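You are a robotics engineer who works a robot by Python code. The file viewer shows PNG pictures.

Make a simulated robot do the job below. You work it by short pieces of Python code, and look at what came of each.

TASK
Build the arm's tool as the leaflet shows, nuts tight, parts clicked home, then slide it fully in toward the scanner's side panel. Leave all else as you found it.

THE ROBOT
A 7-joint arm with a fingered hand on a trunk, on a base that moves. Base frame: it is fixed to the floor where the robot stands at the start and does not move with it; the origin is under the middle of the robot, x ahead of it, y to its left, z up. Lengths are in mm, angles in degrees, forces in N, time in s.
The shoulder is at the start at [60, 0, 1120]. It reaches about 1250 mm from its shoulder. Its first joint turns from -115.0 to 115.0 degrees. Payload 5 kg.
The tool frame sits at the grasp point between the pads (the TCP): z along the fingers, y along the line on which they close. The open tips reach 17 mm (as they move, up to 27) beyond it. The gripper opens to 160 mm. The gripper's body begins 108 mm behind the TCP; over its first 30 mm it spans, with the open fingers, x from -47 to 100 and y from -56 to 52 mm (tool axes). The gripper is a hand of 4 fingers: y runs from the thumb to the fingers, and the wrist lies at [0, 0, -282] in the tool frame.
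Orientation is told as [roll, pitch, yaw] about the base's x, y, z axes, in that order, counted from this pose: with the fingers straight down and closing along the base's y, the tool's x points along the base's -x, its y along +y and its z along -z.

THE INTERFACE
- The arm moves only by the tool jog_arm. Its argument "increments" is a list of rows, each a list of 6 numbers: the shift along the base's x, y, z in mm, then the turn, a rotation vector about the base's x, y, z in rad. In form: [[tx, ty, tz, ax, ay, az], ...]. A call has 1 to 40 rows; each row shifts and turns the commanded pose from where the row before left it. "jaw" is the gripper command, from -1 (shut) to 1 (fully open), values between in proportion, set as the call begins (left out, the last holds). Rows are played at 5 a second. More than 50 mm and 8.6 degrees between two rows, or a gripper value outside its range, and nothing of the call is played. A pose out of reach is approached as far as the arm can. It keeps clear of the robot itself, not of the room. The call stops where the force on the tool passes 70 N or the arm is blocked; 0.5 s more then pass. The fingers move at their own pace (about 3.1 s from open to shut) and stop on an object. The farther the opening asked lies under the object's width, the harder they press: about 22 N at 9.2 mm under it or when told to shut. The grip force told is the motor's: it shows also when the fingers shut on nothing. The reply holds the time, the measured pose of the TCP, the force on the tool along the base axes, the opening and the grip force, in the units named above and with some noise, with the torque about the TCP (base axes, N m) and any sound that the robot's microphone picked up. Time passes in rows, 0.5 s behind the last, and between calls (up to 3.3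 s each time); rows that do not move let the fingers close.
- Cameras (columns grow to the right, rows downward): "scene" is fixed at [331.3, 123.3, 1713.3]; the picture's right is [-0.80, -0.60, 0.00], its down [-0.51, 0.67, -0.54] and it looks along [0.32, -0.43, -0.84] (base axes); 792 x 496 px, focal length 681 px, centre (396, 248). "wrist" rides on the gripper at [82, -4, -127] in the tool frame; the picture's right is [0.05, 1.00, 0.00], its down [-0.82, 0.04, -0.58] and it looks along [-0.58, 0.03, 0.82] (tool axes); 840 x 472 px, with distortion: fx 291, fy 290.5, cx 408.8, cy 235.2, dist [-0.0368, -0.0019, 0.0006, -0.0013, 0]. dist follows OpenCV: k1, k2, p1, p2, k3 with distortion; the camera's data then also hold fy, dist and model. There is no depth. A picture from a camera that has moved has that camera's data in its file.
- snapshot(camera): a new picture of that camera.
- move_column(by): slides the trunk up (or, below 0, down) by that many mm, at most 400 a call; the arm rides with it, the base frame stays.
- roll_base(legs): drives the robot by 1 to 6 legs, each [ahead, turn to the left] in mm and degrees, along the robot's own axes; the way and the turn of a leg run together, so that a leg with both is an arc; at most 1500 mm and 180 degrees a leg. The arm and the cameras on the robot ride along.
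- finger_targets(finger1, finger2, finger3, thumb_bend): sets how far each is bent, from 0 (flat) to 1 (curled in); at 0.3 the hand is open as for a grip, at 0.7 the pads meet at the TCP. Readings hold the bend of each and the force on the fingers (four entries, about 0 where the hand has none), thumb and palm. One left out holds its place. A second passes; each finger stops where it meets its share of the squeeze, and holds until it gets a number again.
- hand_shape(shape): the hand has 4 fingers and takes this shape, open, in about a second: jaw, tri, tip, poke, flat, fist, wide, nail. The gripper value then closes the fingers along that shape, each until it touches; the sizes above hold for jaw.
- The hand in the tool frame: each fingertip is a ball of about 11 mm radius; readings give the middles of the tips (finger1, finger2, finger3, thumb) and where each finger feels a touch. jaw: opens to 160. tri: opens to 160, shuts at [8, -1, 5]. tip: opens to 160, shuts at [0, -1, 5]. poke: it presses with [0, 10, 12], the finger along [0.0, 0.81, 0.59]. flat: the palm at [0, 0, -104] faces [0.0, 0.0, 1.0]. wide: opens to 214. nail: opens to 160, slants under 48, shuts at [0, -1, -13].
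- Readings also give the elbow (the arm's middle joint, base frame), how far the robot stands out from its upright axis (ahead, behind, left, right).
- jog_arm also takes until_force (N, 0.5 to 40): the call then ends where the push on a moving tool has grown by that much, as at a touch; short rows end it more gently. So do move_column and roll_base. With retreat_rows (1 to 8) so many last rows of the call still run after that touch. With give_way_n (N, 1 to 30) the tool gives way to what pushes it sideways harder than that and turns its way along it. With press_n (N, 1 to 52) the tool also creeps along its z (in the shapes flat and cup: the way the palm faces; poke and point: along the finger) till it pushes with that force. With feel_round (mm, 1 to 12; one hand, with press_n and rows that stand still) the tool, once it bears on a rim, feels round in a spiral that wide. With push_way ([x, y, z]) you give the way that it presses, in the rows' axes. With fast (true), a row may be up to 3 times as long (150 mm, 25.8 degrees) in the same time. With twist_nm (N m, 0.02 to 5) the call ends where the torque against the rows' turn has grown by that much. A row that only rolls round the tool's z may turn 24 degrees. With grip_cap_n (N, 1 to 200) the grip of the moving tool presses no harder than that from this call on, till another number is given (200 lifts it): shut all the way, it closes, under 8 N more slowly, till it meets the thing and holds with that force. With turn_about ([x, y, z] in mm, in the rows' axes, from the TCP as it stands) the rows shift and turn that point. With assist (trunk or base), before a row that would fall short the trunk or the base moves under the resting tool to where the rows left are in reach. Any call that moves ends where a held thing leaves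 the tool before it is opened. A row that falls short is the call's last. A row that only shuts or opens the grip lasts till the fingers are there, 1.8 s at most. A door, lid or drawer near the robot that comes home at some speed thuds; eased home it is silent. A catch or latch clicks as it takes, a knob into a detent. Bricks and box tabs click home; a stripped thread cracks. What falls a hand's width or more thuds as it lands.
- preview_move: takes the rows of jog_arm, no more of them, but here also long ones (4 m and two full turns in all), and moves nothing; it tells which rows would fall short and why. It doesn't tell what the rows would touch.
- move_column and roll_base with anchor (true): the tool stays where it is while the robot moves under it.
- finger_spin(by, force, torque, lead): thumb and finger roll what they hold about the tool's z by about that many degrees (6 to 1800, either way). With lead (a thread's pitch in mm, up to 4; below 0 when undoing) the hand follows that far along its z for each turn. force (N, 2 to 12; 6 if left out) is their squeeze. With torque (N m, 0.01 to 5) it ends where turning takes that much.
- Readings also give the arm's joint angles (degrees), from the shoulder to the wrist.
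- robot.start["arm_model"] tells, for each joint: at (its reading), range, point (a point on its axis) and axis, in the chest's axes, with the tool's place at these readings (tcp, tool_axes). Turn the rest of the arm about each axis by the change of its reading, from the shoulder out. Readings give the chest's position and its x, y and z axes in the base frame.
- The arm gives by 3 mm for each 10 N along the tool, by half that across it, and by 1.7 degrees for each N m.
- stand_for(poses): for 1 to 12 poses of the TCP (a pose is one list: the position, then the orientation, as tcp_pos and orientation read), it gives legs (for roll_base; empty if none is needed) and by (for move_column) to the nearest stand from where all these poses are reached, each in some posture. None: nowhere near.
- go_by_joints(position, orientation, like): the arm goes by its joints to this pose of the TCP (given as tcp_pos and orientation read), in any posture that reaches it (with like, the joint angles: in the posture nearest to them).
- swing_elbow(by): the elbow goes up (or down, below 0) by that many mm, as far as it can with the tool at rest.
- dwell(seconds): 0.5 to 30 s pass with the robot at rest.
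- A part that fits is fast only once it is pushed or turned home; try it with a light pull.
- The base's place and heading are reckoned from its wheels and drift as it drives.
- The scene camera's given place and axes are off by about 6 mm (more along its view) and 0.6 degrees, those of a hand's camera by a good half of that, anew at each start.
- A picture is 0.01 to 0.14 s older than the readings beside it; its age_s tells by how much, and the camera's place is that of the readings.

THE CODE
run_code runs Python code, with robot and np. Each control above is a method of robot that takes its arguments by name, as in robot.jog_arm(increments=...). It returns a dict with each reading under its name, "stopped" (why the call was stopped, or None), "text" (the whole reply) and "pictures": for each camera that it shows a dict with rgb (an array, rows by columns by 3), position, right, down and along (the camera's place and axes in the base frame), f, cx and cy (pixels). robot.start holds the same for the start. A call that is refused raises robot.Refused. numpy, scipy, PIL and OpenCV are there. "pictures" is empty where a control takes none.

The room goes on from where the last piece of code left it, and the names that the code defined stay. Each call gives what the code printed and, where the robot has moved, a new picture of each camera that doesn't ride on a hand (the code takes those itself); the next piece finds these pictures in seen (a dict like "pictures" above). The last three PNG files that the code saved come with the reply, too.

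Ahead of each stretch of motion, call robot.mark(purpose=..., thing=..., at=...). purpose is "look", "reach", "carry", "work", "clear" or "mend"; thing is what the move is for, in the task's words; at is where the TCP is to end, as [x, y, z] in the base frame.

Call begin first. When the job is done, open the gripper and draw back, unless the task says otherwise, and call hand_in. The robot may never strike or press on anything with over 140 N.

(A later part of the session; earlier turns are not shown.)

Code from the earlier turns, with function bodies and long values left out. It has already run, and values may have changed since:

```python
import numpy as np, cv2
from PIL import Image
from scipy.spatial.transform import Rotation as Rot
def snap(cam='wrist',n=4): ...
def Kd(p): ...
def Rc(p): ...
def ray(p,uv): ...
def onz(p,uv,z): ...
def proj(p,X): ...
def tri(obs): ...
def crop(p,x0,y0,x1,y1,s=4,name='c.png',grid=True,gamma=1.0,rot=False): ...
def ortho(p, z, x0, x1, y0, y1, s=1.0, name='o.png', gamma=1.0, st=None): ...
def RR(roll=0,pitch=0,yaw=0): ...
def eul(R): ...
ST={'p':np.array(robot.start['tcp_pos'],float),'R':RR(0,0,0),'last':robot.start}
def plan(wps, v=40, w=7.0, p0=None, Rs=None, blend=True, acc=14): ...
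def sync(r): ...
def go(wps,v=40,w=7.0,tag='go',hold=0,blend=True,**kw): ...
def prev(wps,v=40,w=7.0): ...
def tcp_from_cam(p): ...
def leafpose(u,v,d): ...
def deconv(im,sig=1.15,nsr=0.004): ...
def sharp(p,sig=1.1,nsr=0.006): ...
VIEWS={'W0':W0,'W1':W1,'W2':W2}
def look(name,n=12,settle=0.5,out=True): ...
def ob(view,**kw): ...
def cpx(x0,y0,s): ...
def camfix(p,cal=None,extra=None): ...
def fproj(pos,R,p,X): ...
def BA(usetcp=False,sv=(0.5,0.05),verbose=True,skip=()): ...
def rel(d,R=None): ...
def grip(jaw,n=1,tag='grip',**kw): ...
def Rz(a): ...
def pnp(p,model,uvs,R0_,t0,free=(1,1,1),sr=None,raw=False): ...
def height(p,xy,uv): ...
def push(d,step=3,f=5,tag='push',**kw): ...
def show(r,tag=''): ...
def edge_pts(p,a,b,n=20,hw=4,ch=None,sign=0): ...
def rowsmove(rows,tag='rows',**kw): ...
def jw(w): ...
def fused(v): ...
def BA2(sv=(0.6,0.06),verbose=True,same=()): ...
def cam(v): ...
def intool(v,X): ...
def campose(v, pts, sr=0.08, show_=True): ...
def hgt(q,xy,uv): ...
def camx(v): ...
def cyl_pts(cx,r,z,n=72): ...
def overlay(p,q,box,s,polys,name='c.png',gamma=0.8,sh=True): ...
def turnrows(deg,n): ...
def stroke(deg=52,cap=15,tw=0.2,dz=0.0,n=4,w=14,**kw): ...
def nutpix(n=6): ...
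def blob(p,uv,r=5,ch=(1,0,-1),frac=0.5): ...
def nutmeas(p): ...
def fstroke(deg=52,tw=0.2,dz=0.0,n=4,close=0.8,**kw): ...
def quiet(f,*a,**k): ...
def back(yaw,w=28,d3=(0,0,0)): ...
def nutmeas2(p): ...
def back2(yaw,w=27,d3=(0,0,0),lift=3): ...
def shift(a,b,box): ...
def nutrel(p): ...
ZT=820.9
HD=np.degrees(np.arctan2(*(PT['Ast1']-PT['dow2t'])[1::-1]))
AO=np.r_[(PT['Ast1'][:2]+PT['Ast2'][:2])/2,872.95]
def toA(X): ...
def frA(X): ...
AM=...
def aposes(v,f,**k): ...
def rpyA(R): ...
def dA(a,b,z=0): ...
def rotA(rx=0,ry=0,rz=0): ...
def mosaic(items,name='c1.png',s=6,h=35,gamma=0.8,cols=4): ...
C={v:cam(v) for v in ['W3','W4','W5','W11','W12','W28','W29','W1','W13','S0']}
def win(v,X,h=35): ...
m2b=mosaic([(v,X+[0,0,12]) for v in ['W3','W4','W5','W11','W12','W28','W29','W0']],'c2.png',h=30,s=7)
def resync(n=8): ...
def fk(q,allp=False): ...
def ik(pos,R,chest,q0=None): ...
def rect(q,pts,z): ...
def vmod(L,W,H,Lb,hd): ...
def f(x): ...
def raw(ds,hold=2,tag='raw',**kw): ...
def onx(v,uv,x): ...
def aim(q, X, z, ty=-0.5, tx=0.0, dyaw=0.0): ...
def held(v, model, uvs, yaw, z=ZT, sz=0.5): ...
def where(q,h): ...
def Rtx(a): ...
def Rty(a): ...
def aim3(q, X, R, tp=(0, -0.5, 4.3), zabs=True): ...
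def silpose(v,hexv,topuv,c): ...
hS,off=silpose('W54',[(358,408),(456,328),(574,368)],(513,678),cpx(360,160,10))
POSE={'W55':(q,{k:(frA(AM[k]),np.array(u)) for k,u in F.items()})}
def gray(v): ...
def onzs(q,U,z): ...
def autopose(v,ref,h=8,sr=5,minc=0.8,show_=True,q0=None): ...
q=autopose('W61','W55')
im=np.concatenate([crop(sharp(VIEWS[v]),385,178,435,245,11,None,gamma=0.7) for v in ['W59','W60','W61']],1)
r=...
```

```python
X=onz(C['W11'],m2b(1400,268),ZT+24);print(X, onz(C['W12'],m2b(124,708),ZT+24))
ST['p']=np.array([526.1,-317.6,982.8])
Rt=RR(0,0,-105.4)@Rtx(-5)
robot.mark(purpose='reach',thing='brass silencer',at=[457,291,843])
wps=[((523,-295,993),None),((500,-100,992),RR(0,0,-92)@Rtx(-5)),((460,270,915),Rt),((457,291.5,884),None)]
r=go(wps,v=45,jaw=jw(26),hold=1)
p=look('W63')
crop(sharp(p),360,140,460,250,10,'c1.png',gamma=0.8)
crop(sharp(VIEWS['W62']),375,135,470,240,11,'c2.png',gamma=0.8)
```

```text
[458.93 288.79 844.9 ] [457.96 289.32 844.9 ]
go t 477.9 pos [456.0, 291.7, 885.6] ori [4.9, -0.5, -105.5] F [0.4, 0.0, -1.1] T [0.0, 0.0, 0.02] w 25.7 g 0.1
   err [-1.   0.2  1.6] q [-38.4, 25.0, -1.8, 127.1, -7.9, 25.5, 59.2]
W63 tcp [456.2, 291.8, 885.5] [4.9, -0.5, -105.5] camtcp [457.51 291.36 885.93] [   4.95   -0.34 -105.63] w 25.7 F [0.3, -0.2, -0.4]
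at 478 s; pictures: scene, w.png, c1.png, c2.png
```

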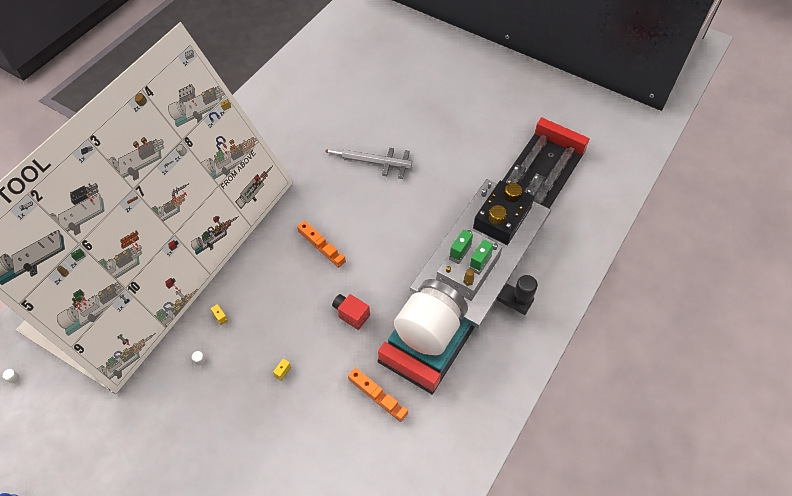

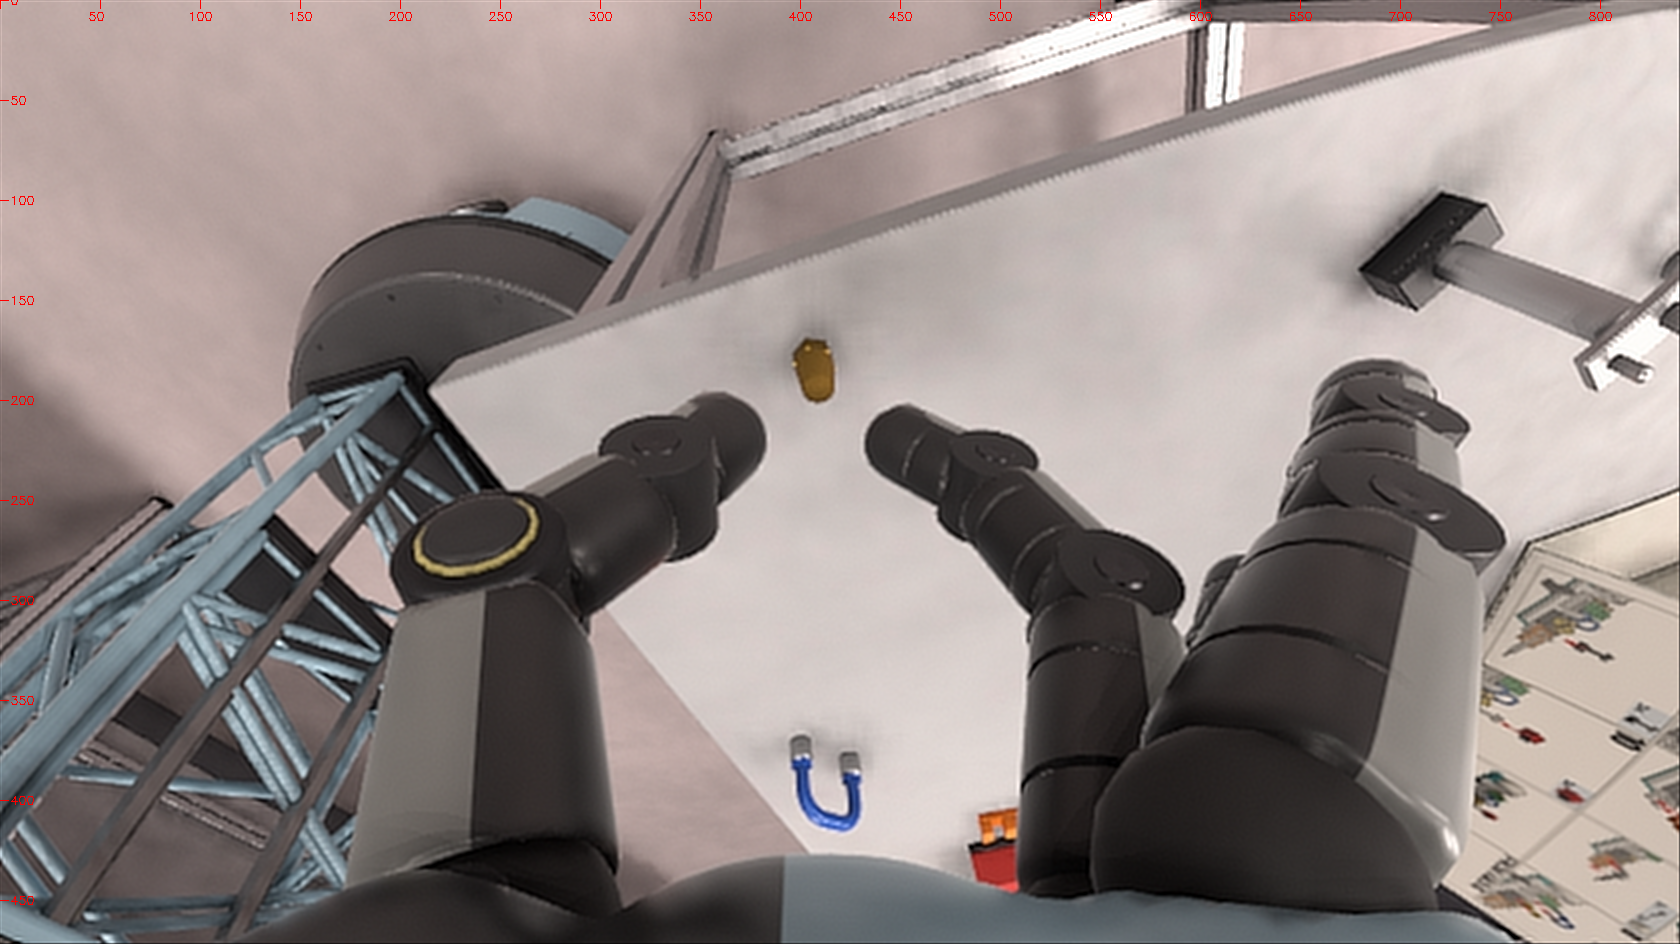

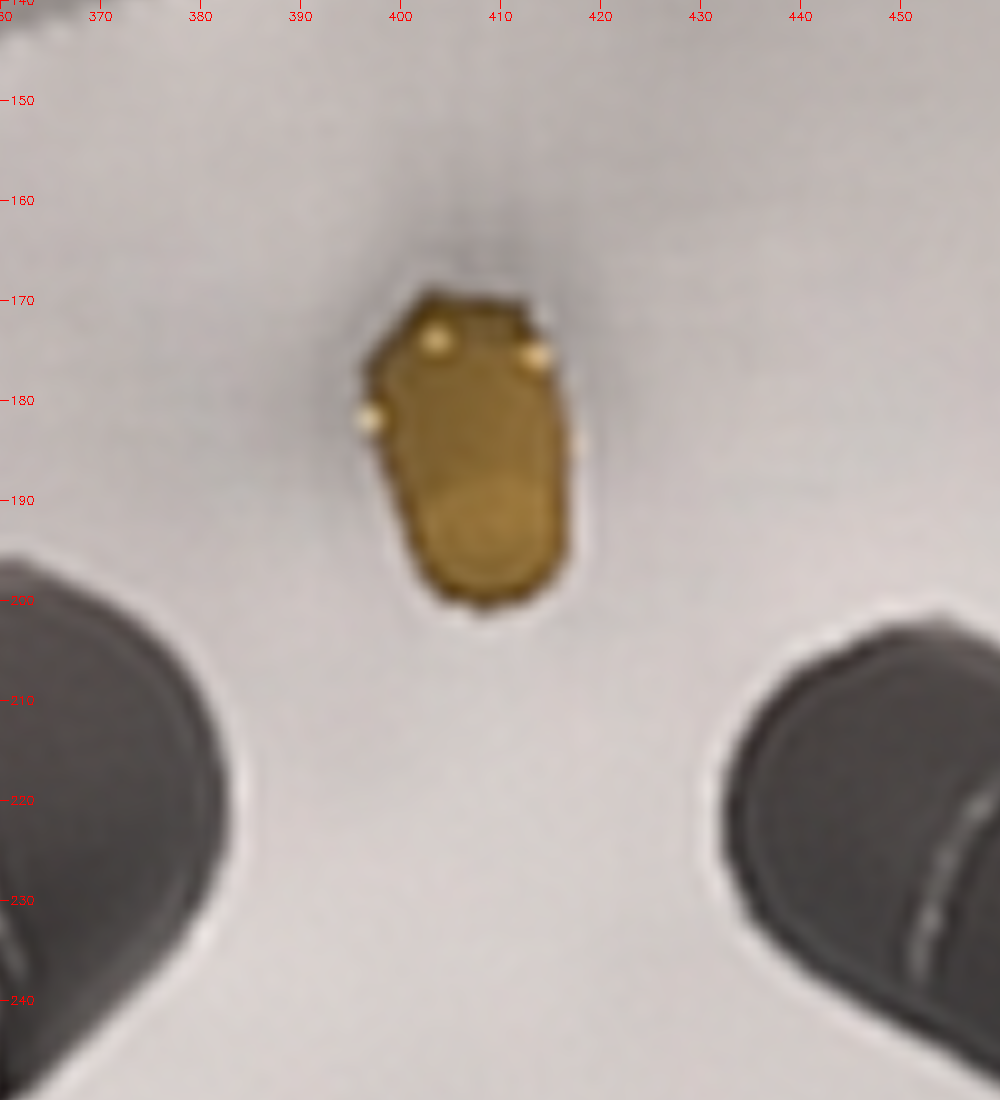

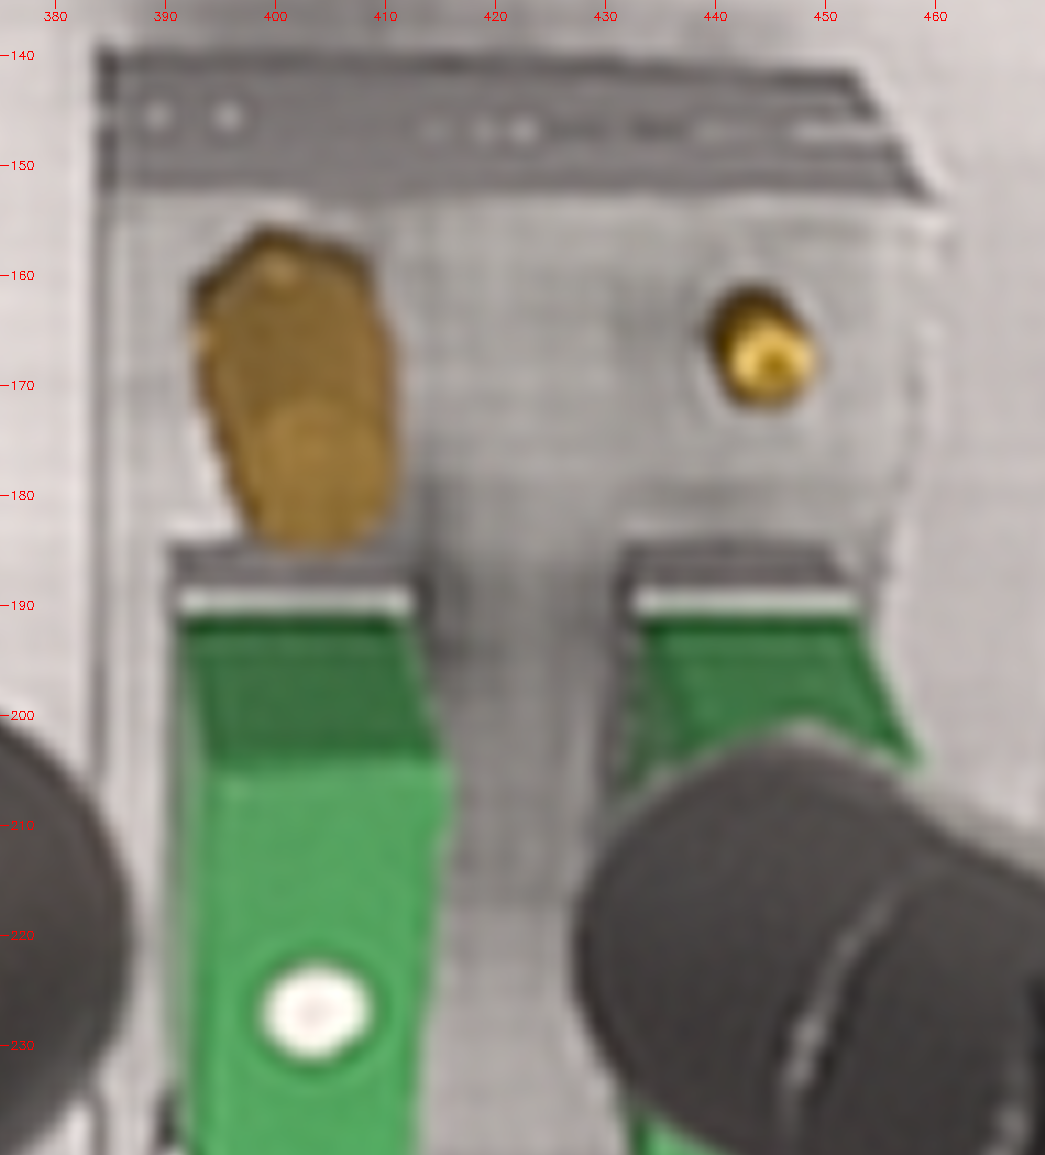

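```python
q=autopose('W62','W55');c=cpx(375,135,11)
for z in (29,30,31):
    V=np.array([toA(onz(q,c(*u),AO[2]+z)) for u in [(189,288),(268,226),(372,260)]]);print(z,V[0]+V[2]-V[1],np.linalg.norm(V[1]-V[0]),np.linalg.norm(V[2]-V[1]))
print('top',hgt(q,frA((-137.1,-15.9,0)),c(315,480))[0]-AO[2], 'pin',toA(onz(q,c(772,366),AO[2]+37.5)),'dot',hgt(q,frA((-103,-15.9,0)),c(316,1011))[0]-AO[2])
print('valve base rear',toA(onz(q,c(172,542),AO[2]+29)),toA(onz(q,c(622,542),AO[2]+29)),toA(onz(q,c(828,542),AO[2]+29)))
c=cpx(360,140,10);q=cam('W63')
V=np.array([onz(q,c(*u),ZT) for u in [(362,368),(427,288),(525,300)]]);ctr=V[0]+V[2]-V[1];top=onz(q,c(490,543),ZT+23.8);print(ctr,top,q['T'])
```

```text
matched ['m_sR', 'm_cRL', 'm_cRR', 'cRL', 'cRR', 'hL', 'hR', 's1L', 's2L', 's1R', 's2R', 'jR1', 'pA', 'cFL', 'cFR']
 campose W62 [ 0.76 -1.65 -1.06  0.01 -0.03 -0.07] T [ 526.65 -318.82  981.92] res [0.2 0.6 0.4 0.2 0.5 0.  0.3 0.4 0.2 0.1 0.4 1.3 0.4 0.3 0.4]
29 [-137.09  -15.49   29.  ] 6.816344110572516 7.420112739709835
30 [-137.5   -15.57   30.  ] 6.783277129972685 7.3841167981856985
31 [-137.9   -15.65   31.  ] 6.7502101493728315 7.348120856661669
top 54.31823133502371 pin [-137.96   15.91   37.5 ] dot 62.4819027680295
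valve base rear [-120.5   -23.45   29.  ] [-120.81    8.69   29.  ] [-120.99   23.71   29.  ]
[459.76 287.82 820.9 ] [459.96 287.36 844.7 ] [456.79 291.6  885.69]
at 478 s; pictures: none, as the robot has not moved
```

```python
Rt=Rot.from_rotvec(np.radians([0,0,0])).as_matrix()@ST['R']
# the hand reads 0.4 deg of pitch: take that out
ST['R']=RR(5.0,-0.35,-105.45);Rt=RR(5,0,-105.4)
X=np.r_[(top[:2]+ctr[:2])/2,ZT+19.0];pt=aim3(q,X,Rt,tp=(0.0,1.0,4.5));print(pt)
r=go([(pt+[0,0,22],Rt),(pt,None)],v=18,hold=1)
p=look('W64',settle=0,out=False)
crop(sharp(p),360,160,460,260,10,'c1.png',gamma=0.8)
```

```text
[458.73 287.85 842.61]
go t 479.7 pos [457.5, 289.5, 845.2] ori [4.6, 0.1, -105.4] F [-0.4, 0.3, -0.1] T [-0.03, -0.06, 0.03] w 25.7 g 0.0
   err [-1.23  1.65  2.59] q [-37.7, 29.4, -1.9, 127.8, -7.9, 19.9, 58.9]
W64 tcp [457.5, 289.5, 845.2] [4.6, 0.1, -105.4] camtcp [457.69 287.26 844.98] [   4.78    0.22 -105.55] w 25.7 F [-0.4, 0.3, -0.1]
at 480 s; pictures: scene, c1.png
```

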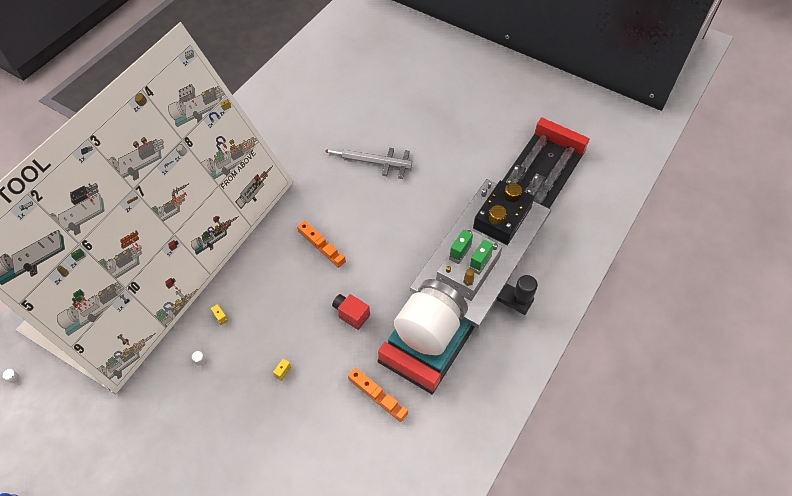

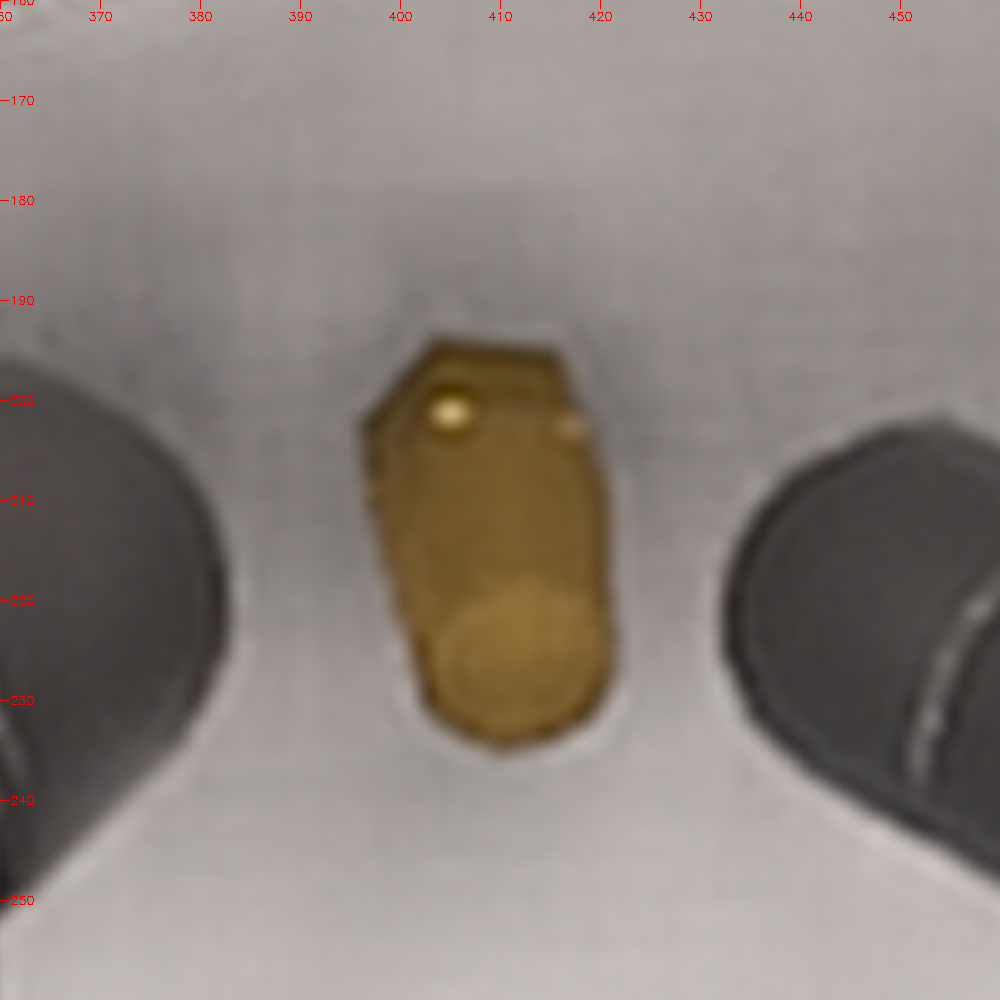

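```python
c=cpx(360,160,10)
hS0,off0=silpose('W64',[(360,422),(437,336),(560,349)],(517,668),c)
r=grip(-1,n=2)
p=look('W65',out=False); print(p['read']['touch'])
crop(sharp(p),360,160,460,260,10,'c1.png',gamma=0.8)
```

```text
base [459.55 287.72 820.9 ] top [459.48 286.94 844.7 ] tool [-0.3   0.09 24.48] dz 24.386692799173147
grip t 481.6 pos [457.4, 289.3, 845.3] ori [4.6, 0.1, -105.4] F [-0.6, 0.0, 1.0] T [0.03, 0.01, 0.0] w 7.7 g 22.2
   >> mean force: [-0.05, -0.15, 0.02] | touch: [-, [-0.2, 5.7, 5.2], -, [-0.6, -5.2, 4.8]]
   tips [[29.3, 104.6, -0.2], [-0.2, 12.9, 6.4], [-30.5, 104.1, 0.3], [0.2, -16.0, 3.0]] ff [0.1, 20.1, 0.0, 0.1, 20.1, 0.1]
W65 tcp [457.4, 289.3, 845.3] [4.6, 0.1, -105.4] camtcp [457.57 287.08 844.97] [   4.77    0.23 -105.55] w 7.7 F [0.2, -0.1, 0.4]
[None, [0.1, 5.6, 6.5], None, [0.0, -6.2, 4.9]]
at 482 s; pictures: scene, c1.png
```

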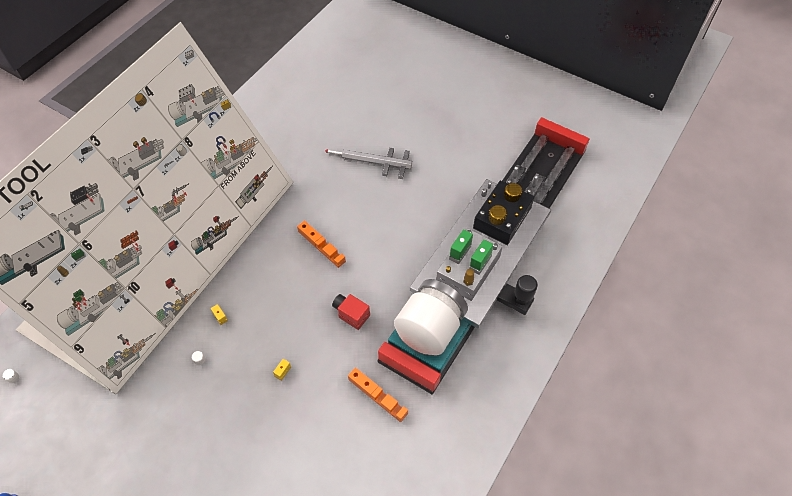

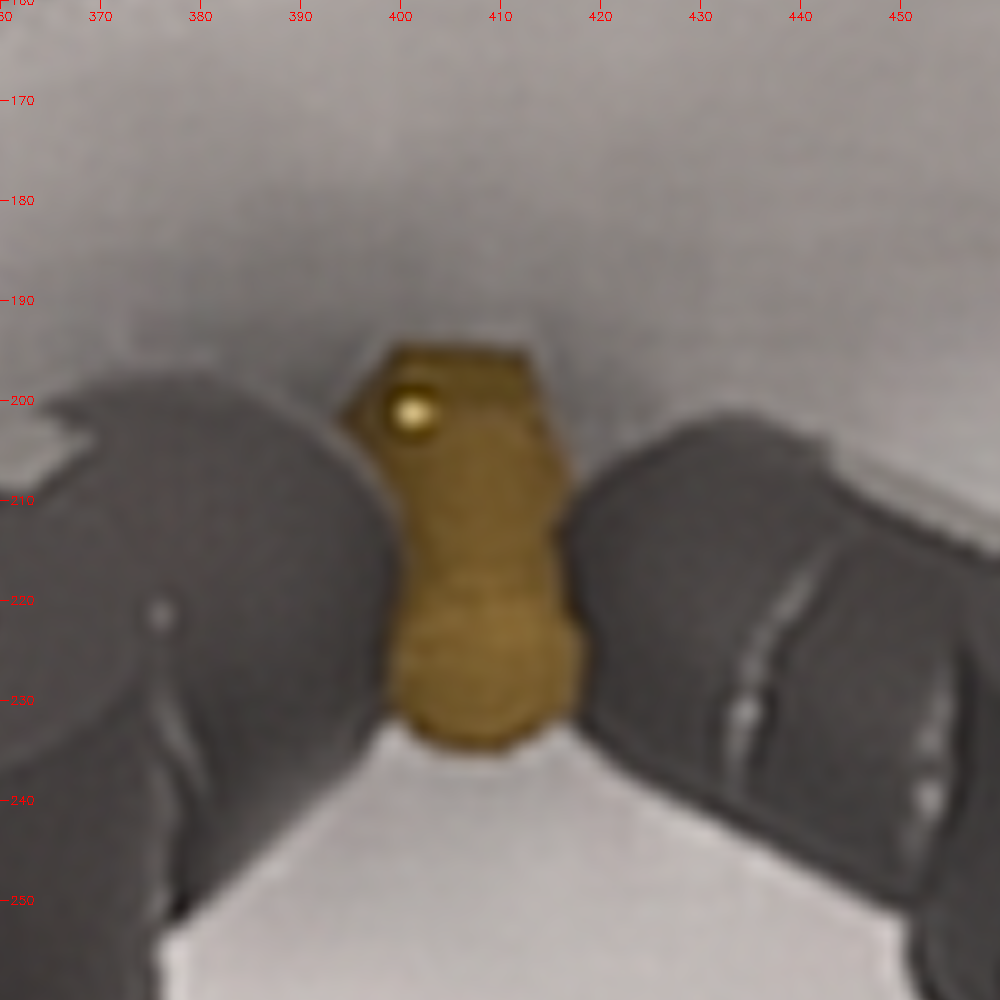

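```python
hS,off=silpose('W65',[(336,415),(400,342),(530,350)],(484,668),cpx(360,160,10))
for u in [(349,219),(322,226)]: print(onx('W65',u,12),onx('W65',u,14))
print(onx('W65',(479,224),11))
def sd_box(P,c,h):
    d=np.abs(P-np.array(c))-np.array(h);return np.linalg.norm(np.maximum(d,0),axis=-1)+np.minimum(d.max(-1),0)
def sd_cyl(P,xy,r,z0,z1):
    d=np.stack([np.linalg.norm(P[...,:2]-np.array(xy),axis=-1)-r,np.abs(P[...,2]-(z0+z1)/2)-(z1-z0)/2],-1);return np.linalg.norm(np.maximum(d,0),axis=-1)+np.minimum(d.max(-1),0)
def sd_flange(P):
    d=np.stack([np.hypot(P[...,1],P[...,2]-38)-38,P[...,0]+174],-1);return np.linalg.norm(np.maximum(d,0),axis=-1)+np.minimum(d.max(-1),0)
OBS={'silL':lambda P:sd_cyl(P,(-137.1,-15.9),5.2,29,54),'valL':lambda P:sd_box(P,(-103,-15.9,45),(17.7,7.6,16)),'valR':lambda P:sd_box(P,(-103,15.9,45),(17.7,7.6,16)),'flange':sd_flange}
def caps(w):
    e=(w-8)/2
    return {'th1':((0,-15-e,3.2),(0,-28-0.9*e,-15.7),11.3),'th2':((0,-28-0.9*e,-15.7),(0,-56-0.6*e,-46),13),'f1':((0,14.5+e,6),(0,34+0.8*e,-10),11),'f2':((0,34+0.8*e,-10),(0,53+0.4*e,-49),12)}
def clear(pA,RA,w,obs=None,thr=4):
    out={}
    for k,(a,b,r) in caps(w).items():
        P=(np.linspace(a,b,21))@RA.T+pA
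        for o,f in (obs or OBS).items():
            d=f(P).min()-r
            if d<thr: out[k+'-'+o]=round(float(d),1)
    return out
tb=np.array([-0.3,-1.6,24.2])
for th in (15,20,24,28,32,36):
    RA=Rz(HD).T@RR(4.7,0,HD-th);pA=np.array([-137.1,15.9,29.0])-RA@tb
    print(th,clear(pA,RA,8),'| +5:',clear(pA+[0,0,5],RA,8))
```

```text
base [458.63 288.52 820.9 ] top [457.67 287.16 844.7 ] tool [ 0.44 -0.96 24.48] dz 24.469834095055035
[ 12.   -27.46 -14.51] [ 14.   -26.79 -17.59]
[ 12.   -38.18 -21.18] [ 14.   -37.23 -24.08]
[ 11.    33.48 -11.96]
15 {'th1-silL': -3.6, 'th2-silL': 0.1, 'f1-valR': 3.5} | +5: {'th1-silL': -1.0, 'f1-valR': 3.5}
20 {'th1-silL': -2.2, 'th2-silL': 0.9, 'f1-valR': 2.2} | +5: {'th1-silL': 0.0, 'f1-valR': 2.2}
24 {'th1-silL': -1.0, 'th2-silL': 2.0, 'f1-valR': 1.2} | +5: {'th1-silL': 1.0, 'f1-valR': 1.2}
28 {'th1-silL': 0.4, 'th2-silL': 3.2, 'f1-valR': 0.2} | +5: {'th1-silL': 2.1, 'f1-valR': 0.2}
32 {'th1-silL': 1.8, 'th2-flange': 2.8, 'f1-valR': -0.8} | +5: {'th1-silL': 3.2, 'f1-valR': -0.8}
36 {'th1-silL': 3.2, 'th2-flange': 0.3, 'f1-valR': -1.9} | +5: {'th2-flange': 2.4, 'f1-valR': -1.9}
at 482 s; pictures: none, as the robot has not moved
```

```python
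c=cpx(360,160,10)
hS,off=silpose('W65',[(360-33,422+2),(437-34,336+3),(560-33,349+2)],(484,668),c)
q=cam('W65');b=q['position']+Rc(q)@hS[0];tl=(b-q['T'])@q['TR'];print(tl)
o,d=ray(q,proj(q,b)[0]);dt=d@q['TR'];b2=b+d*((-0.4-tl[0])/dt[0]);print((b2-q['T'])@q['TR'])
hS=((b2-q['position'])@Rc(q),hS[1]);tb=(b2-q['T'])@q['TR']
Rt=Rz(-7)@ST['R']
tg=frA((-137.1,15.9,0))-Rt@tb
robot.mark(purpose='carry',thing='brass silencer',at=[tg[0],tg[1],926])
r=go([rel((0,0,45)),((530,-100,995),Rt),((tg[0]-1,tg[1]+10,995),None),((tg[0],tg[1],963),None)],v=42,hold=1)
p=look('W66');print(p['read']['touch'])
crop(sharp(p),290,110,510,290,7,'c1.png')
```

```text
base [457.57 287.91 820.9 ] top [457.67 287.16 844.7 ] tool [-0.43 -1.81 24.4 ] dz 24.469834095055035
[-0.78 -1.66 24.41]
[-0.4  -1.67 23.74]
go t 486.6 pos [557.7, -314.5, 962.9] ori [4.9, 0.2, -112.4] F [0.0, 0.8, -1.0] T [0.02, 0.02, -0.01] w 7.6 g 21.9
   >> touch: [-, [-0.9, 6.5, 6.0], -, [0.0, -7.0, 4.5]]
   err [-1.76 -0.4  -0.1 ] q [23.5, 24.9, -9.0, 112.9, 7.7, 37.8, -15.2]
W66 tcp [557.5, -314.1, 963.2] [4.9, 0.1, -112.4] camtcp [ 559.26 -314.62  962.48] [   5.03    0.27 -112.43] w 7.6 F [-0.1, -0.5, -0.3]
[None, [0.2, 5.8, 5.9], None, [0.6, -6.1, 5.7]]
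at 487 s; pictures: scene, w.png, c1.png
```

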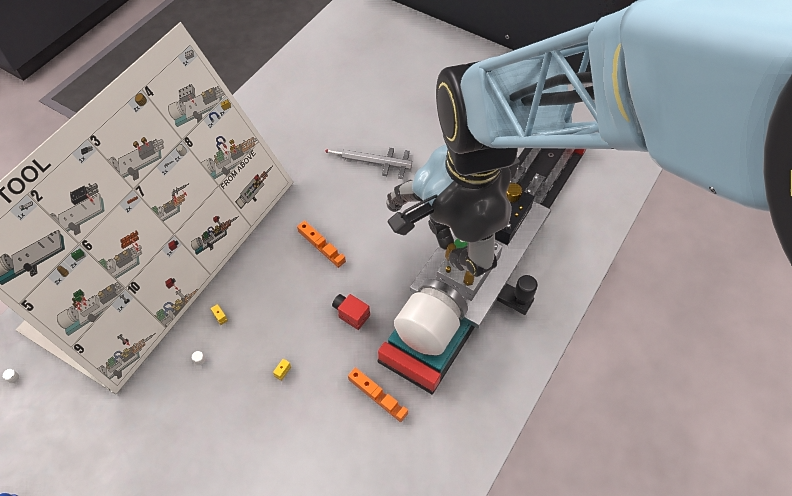

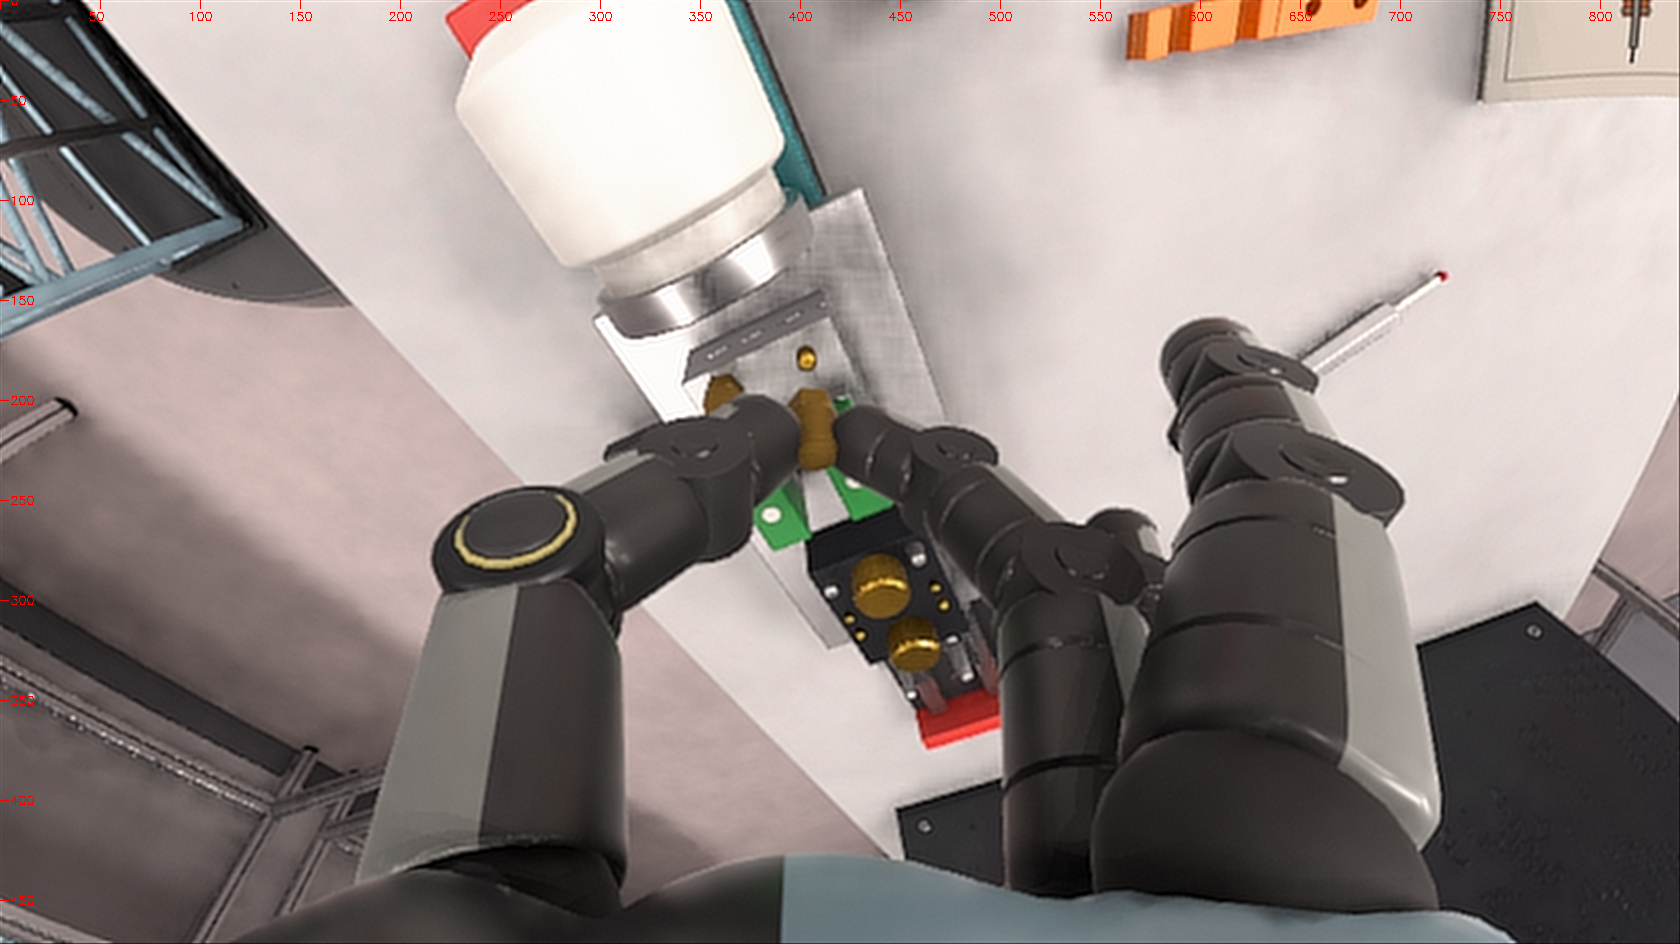

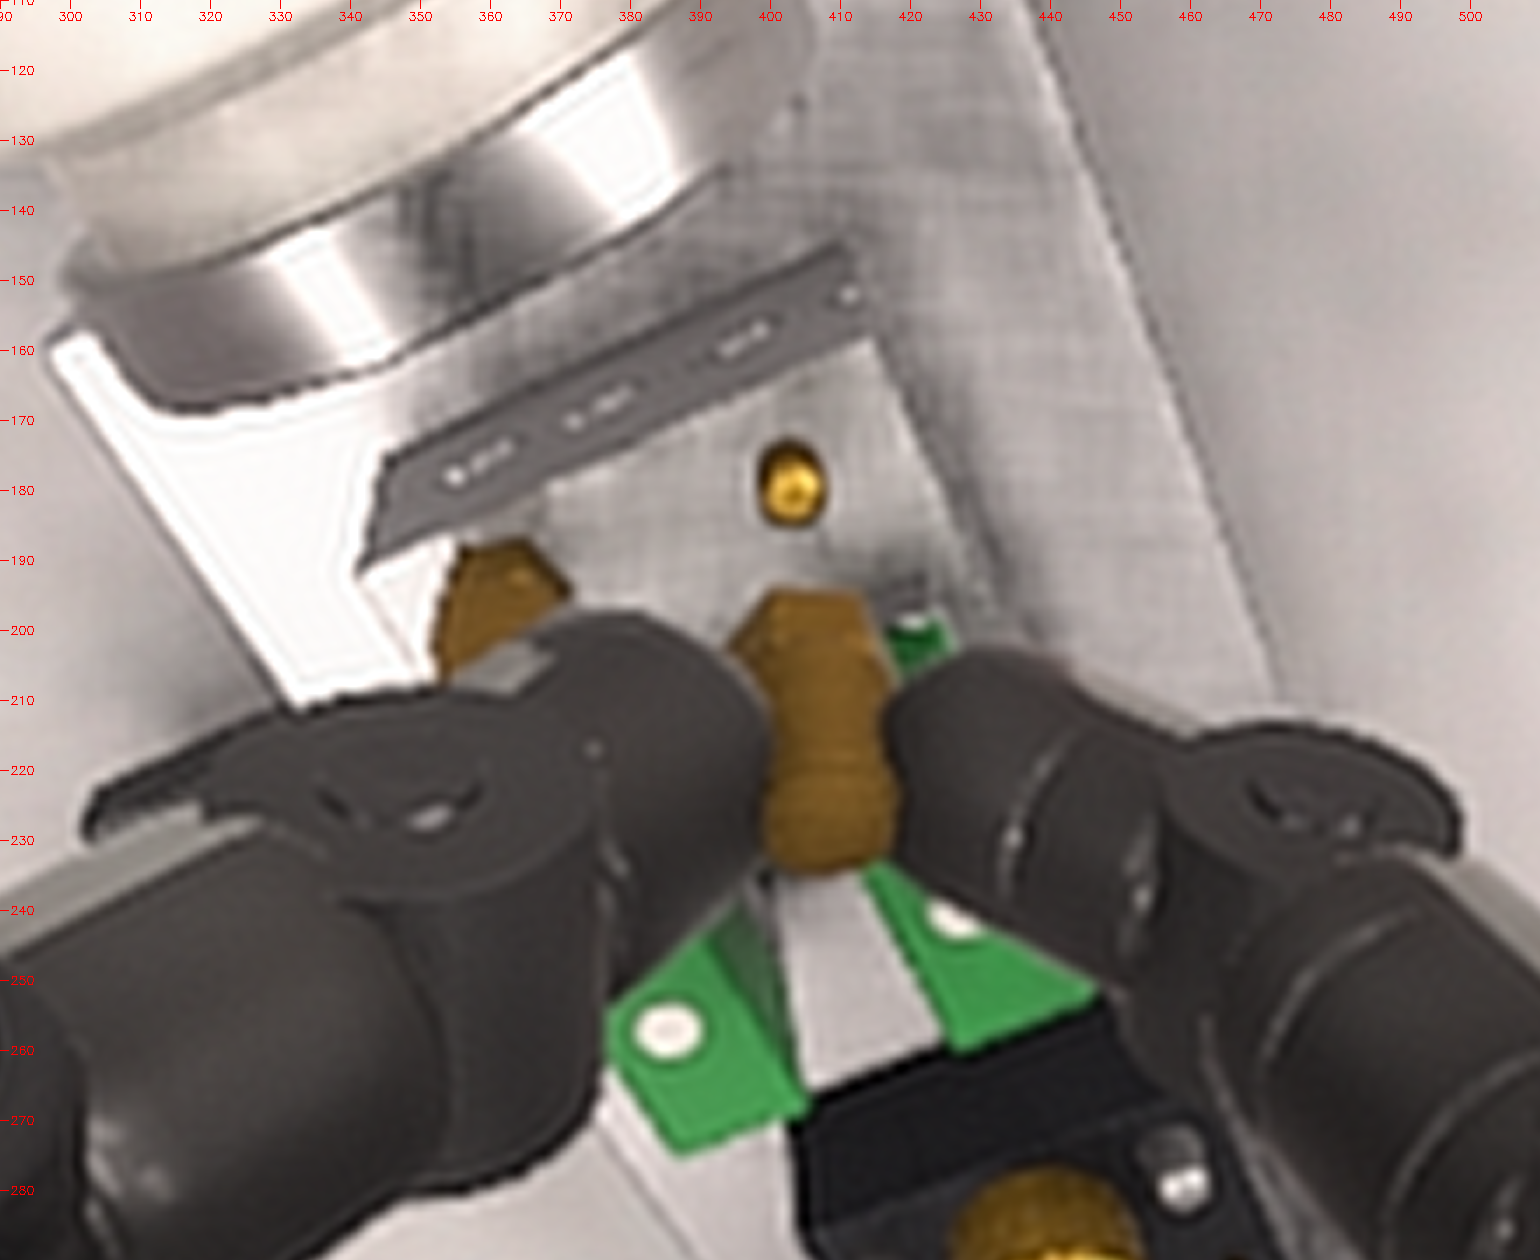

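```python
q=autopose('W66','W55',minc=0.75);a,_=where(q,hS)
c=cpx(290,110,7)
print('pin',toA(onz(q,c(793,492),AO[2]+36.2)),'pin rear base',toA(onz(q,c(790,438),AO[2]+29)))
V=np.array([toA(onz(q,c(*u),AO[2]+29)) for u in [(458,545),(524,537),(573,592)]]);print('silL',V[0]+V[2]-V[1])
POSE['W66'][1]['m_sR']=(frA(AM['m_sR']),np.array(c(793,492)))
POSE['W66'][1]['vdL']=(frA((-103,-15.9,62.4)),np.array(c(669,1030)))
print('dot',toA(onz(q,c(669,1030),AO[2]+62.4)))
```

```text
matched ['cRL', 'cRR', 's1L', 'cFL']
 campose W66 [-0.4  -0.32 -0.42 -0.04 -0.02 -0.06] T [ 557.85 -314.73  962.85] res [0.6 0.1 0.8 0.2]
 part in A [-136.66   14.28   66.1 ] [ 0.28 -0.11 -6.98]
pin [-137.57   15.66   36.2 ] pin rear base [-139.71   16.85   29.  ]
silL [-136.34  -16.52   29.  ]
dot [-102.67  -15.74   62.4 ]
at 487 s; pictures: none, as the robot has not moved
```

```python
overlay(VIEWS['W66'],q,(390,255,510,365),10,[([frA(AM[k])],(255,0,0)) for k in ['hL','hR','s1L','s2L','s1R','s2R','jL1','jR1','jR0','jL0','cFL']],'c2.png')
```

```text
at 487 s; pictures: c2.png
```

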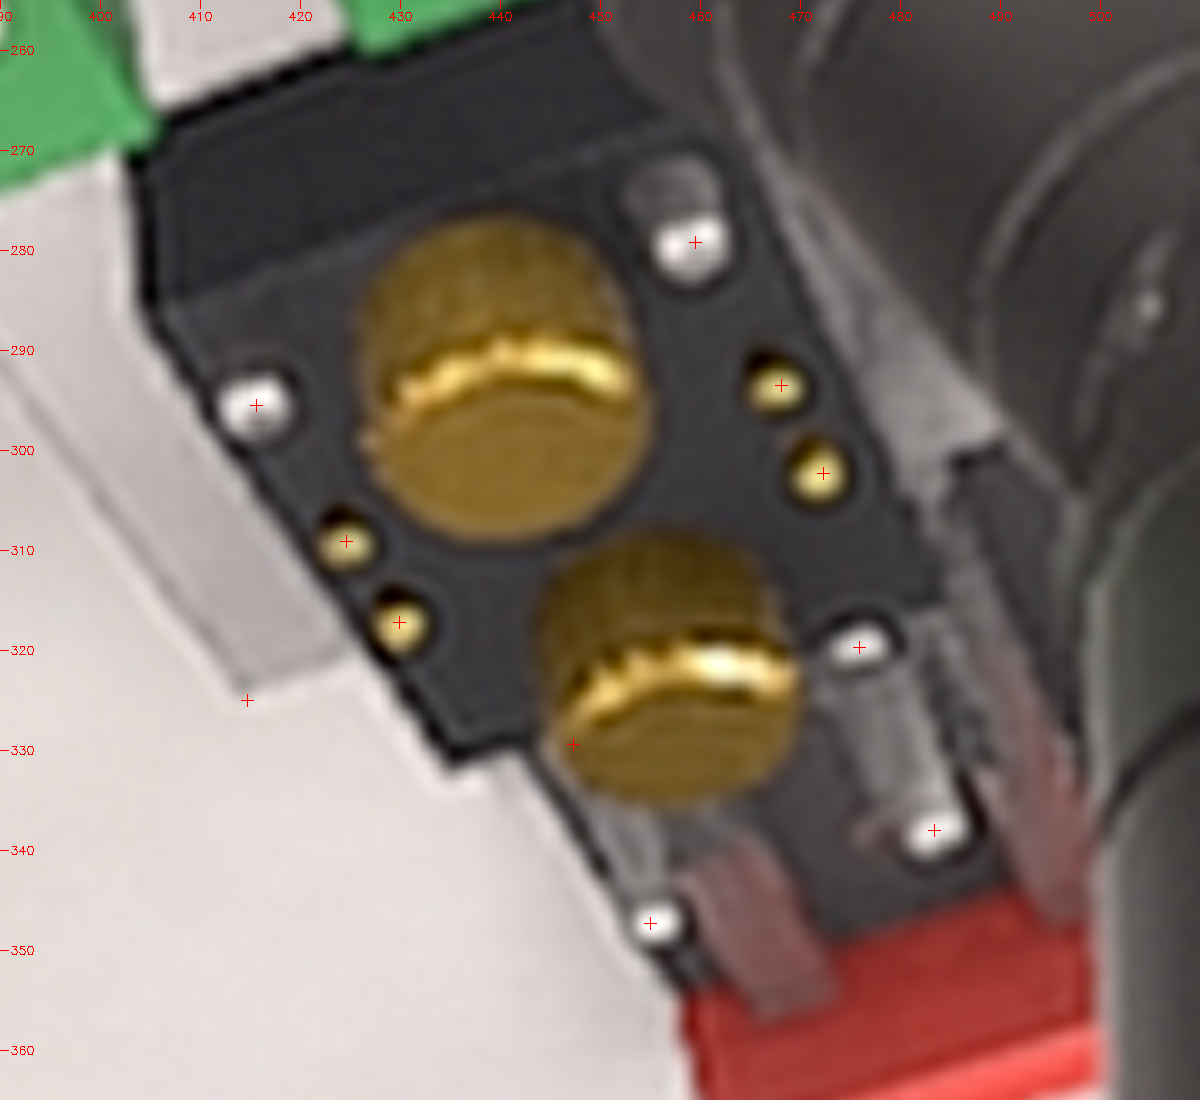

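```python
c2=cpx(390,255,10)
for k,u in {'hL':(255,406),'hR':(692,247),'s1L':(346,545),'s2L':(399,625),'s1R':(777,387),'s2R':(819,475),'jL1':(655,922),'jR1':(936,831),'jR0':(858,645)}.items(): POSE['W66'][1][k]=(frA(AM[k]),np.array(c2(*u)))
for k,u in {'m_cRL':(358,575),'m_cRR':(874,338)}.items(): POSE['W66'][1][k]=(frA(AM[k]),np.array(c(*u)))
POSE['W66'][1]['silL']=(frA((-140,-15,29)),proj(q,frA((-140,-15,29)))[0])
robot.mark(purpose='work',thing='brass silencer',at=[559,-314,925])
r=go([(ST['p']+dA(-0.35,1.25,-8),None),(ST['p']+dA(-0.35,1.25,-25),None)],v=8,hold=2)
p=look('W67',settle=0,out=False)
q=autopose('W67','W66',minc=0.75);a,_=where(q,hS)
crop(sharp(p),290,110,510,290,7,'c1.png')
```

```text
go t 488.3 pos [559.5, -311.4, 939.5] ori [4.9, 0.1, -112.4] F [-0.3, -1.0, 0.0] T [-0.03, 0.02, -0.01] w 7.6 g 21.9
   >> mean force: [-0.18, 0.7, -0.33] | touch: [-, [0.3, 6.0, 5.5], -, [0.3, -5.5, 5.5]]
   err [-1.18  2.25  1.5 ] q [23.7, 27.0, -8.5, 113.5, 8.3, 35.2, -15.5]
W67 tcp [559.5, -311.4, 939.5] [4.9, 0.1, -112.4] camtcp [ 562.01 -312.34  936.86] [   5.02    0.21 -112.42] w 7.6 F [-0.3, -1.0, 0.0]
 matched ['cRR', 's1L', 'cFL', 'vdL', 'hL', 'hR', 's2L', 's1R', 's2R', 'jL1', 'jR1', 'jR0', 'silL']
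 campose W67 [-0.6  -1.59 -1.47 -0.04  0.   -0.14] T [ 559.82 -313.45  937.81] res [0.4 0.1 0.3 0.2 0.3 0.4 0.3 0.  0.3 1.  0.3 0.4 2.5]
 part in A [-137.77   16.33   41.06] [ 0.25 -0.14 -7.05]
at 488 s; pictures: scene, c1.png
```

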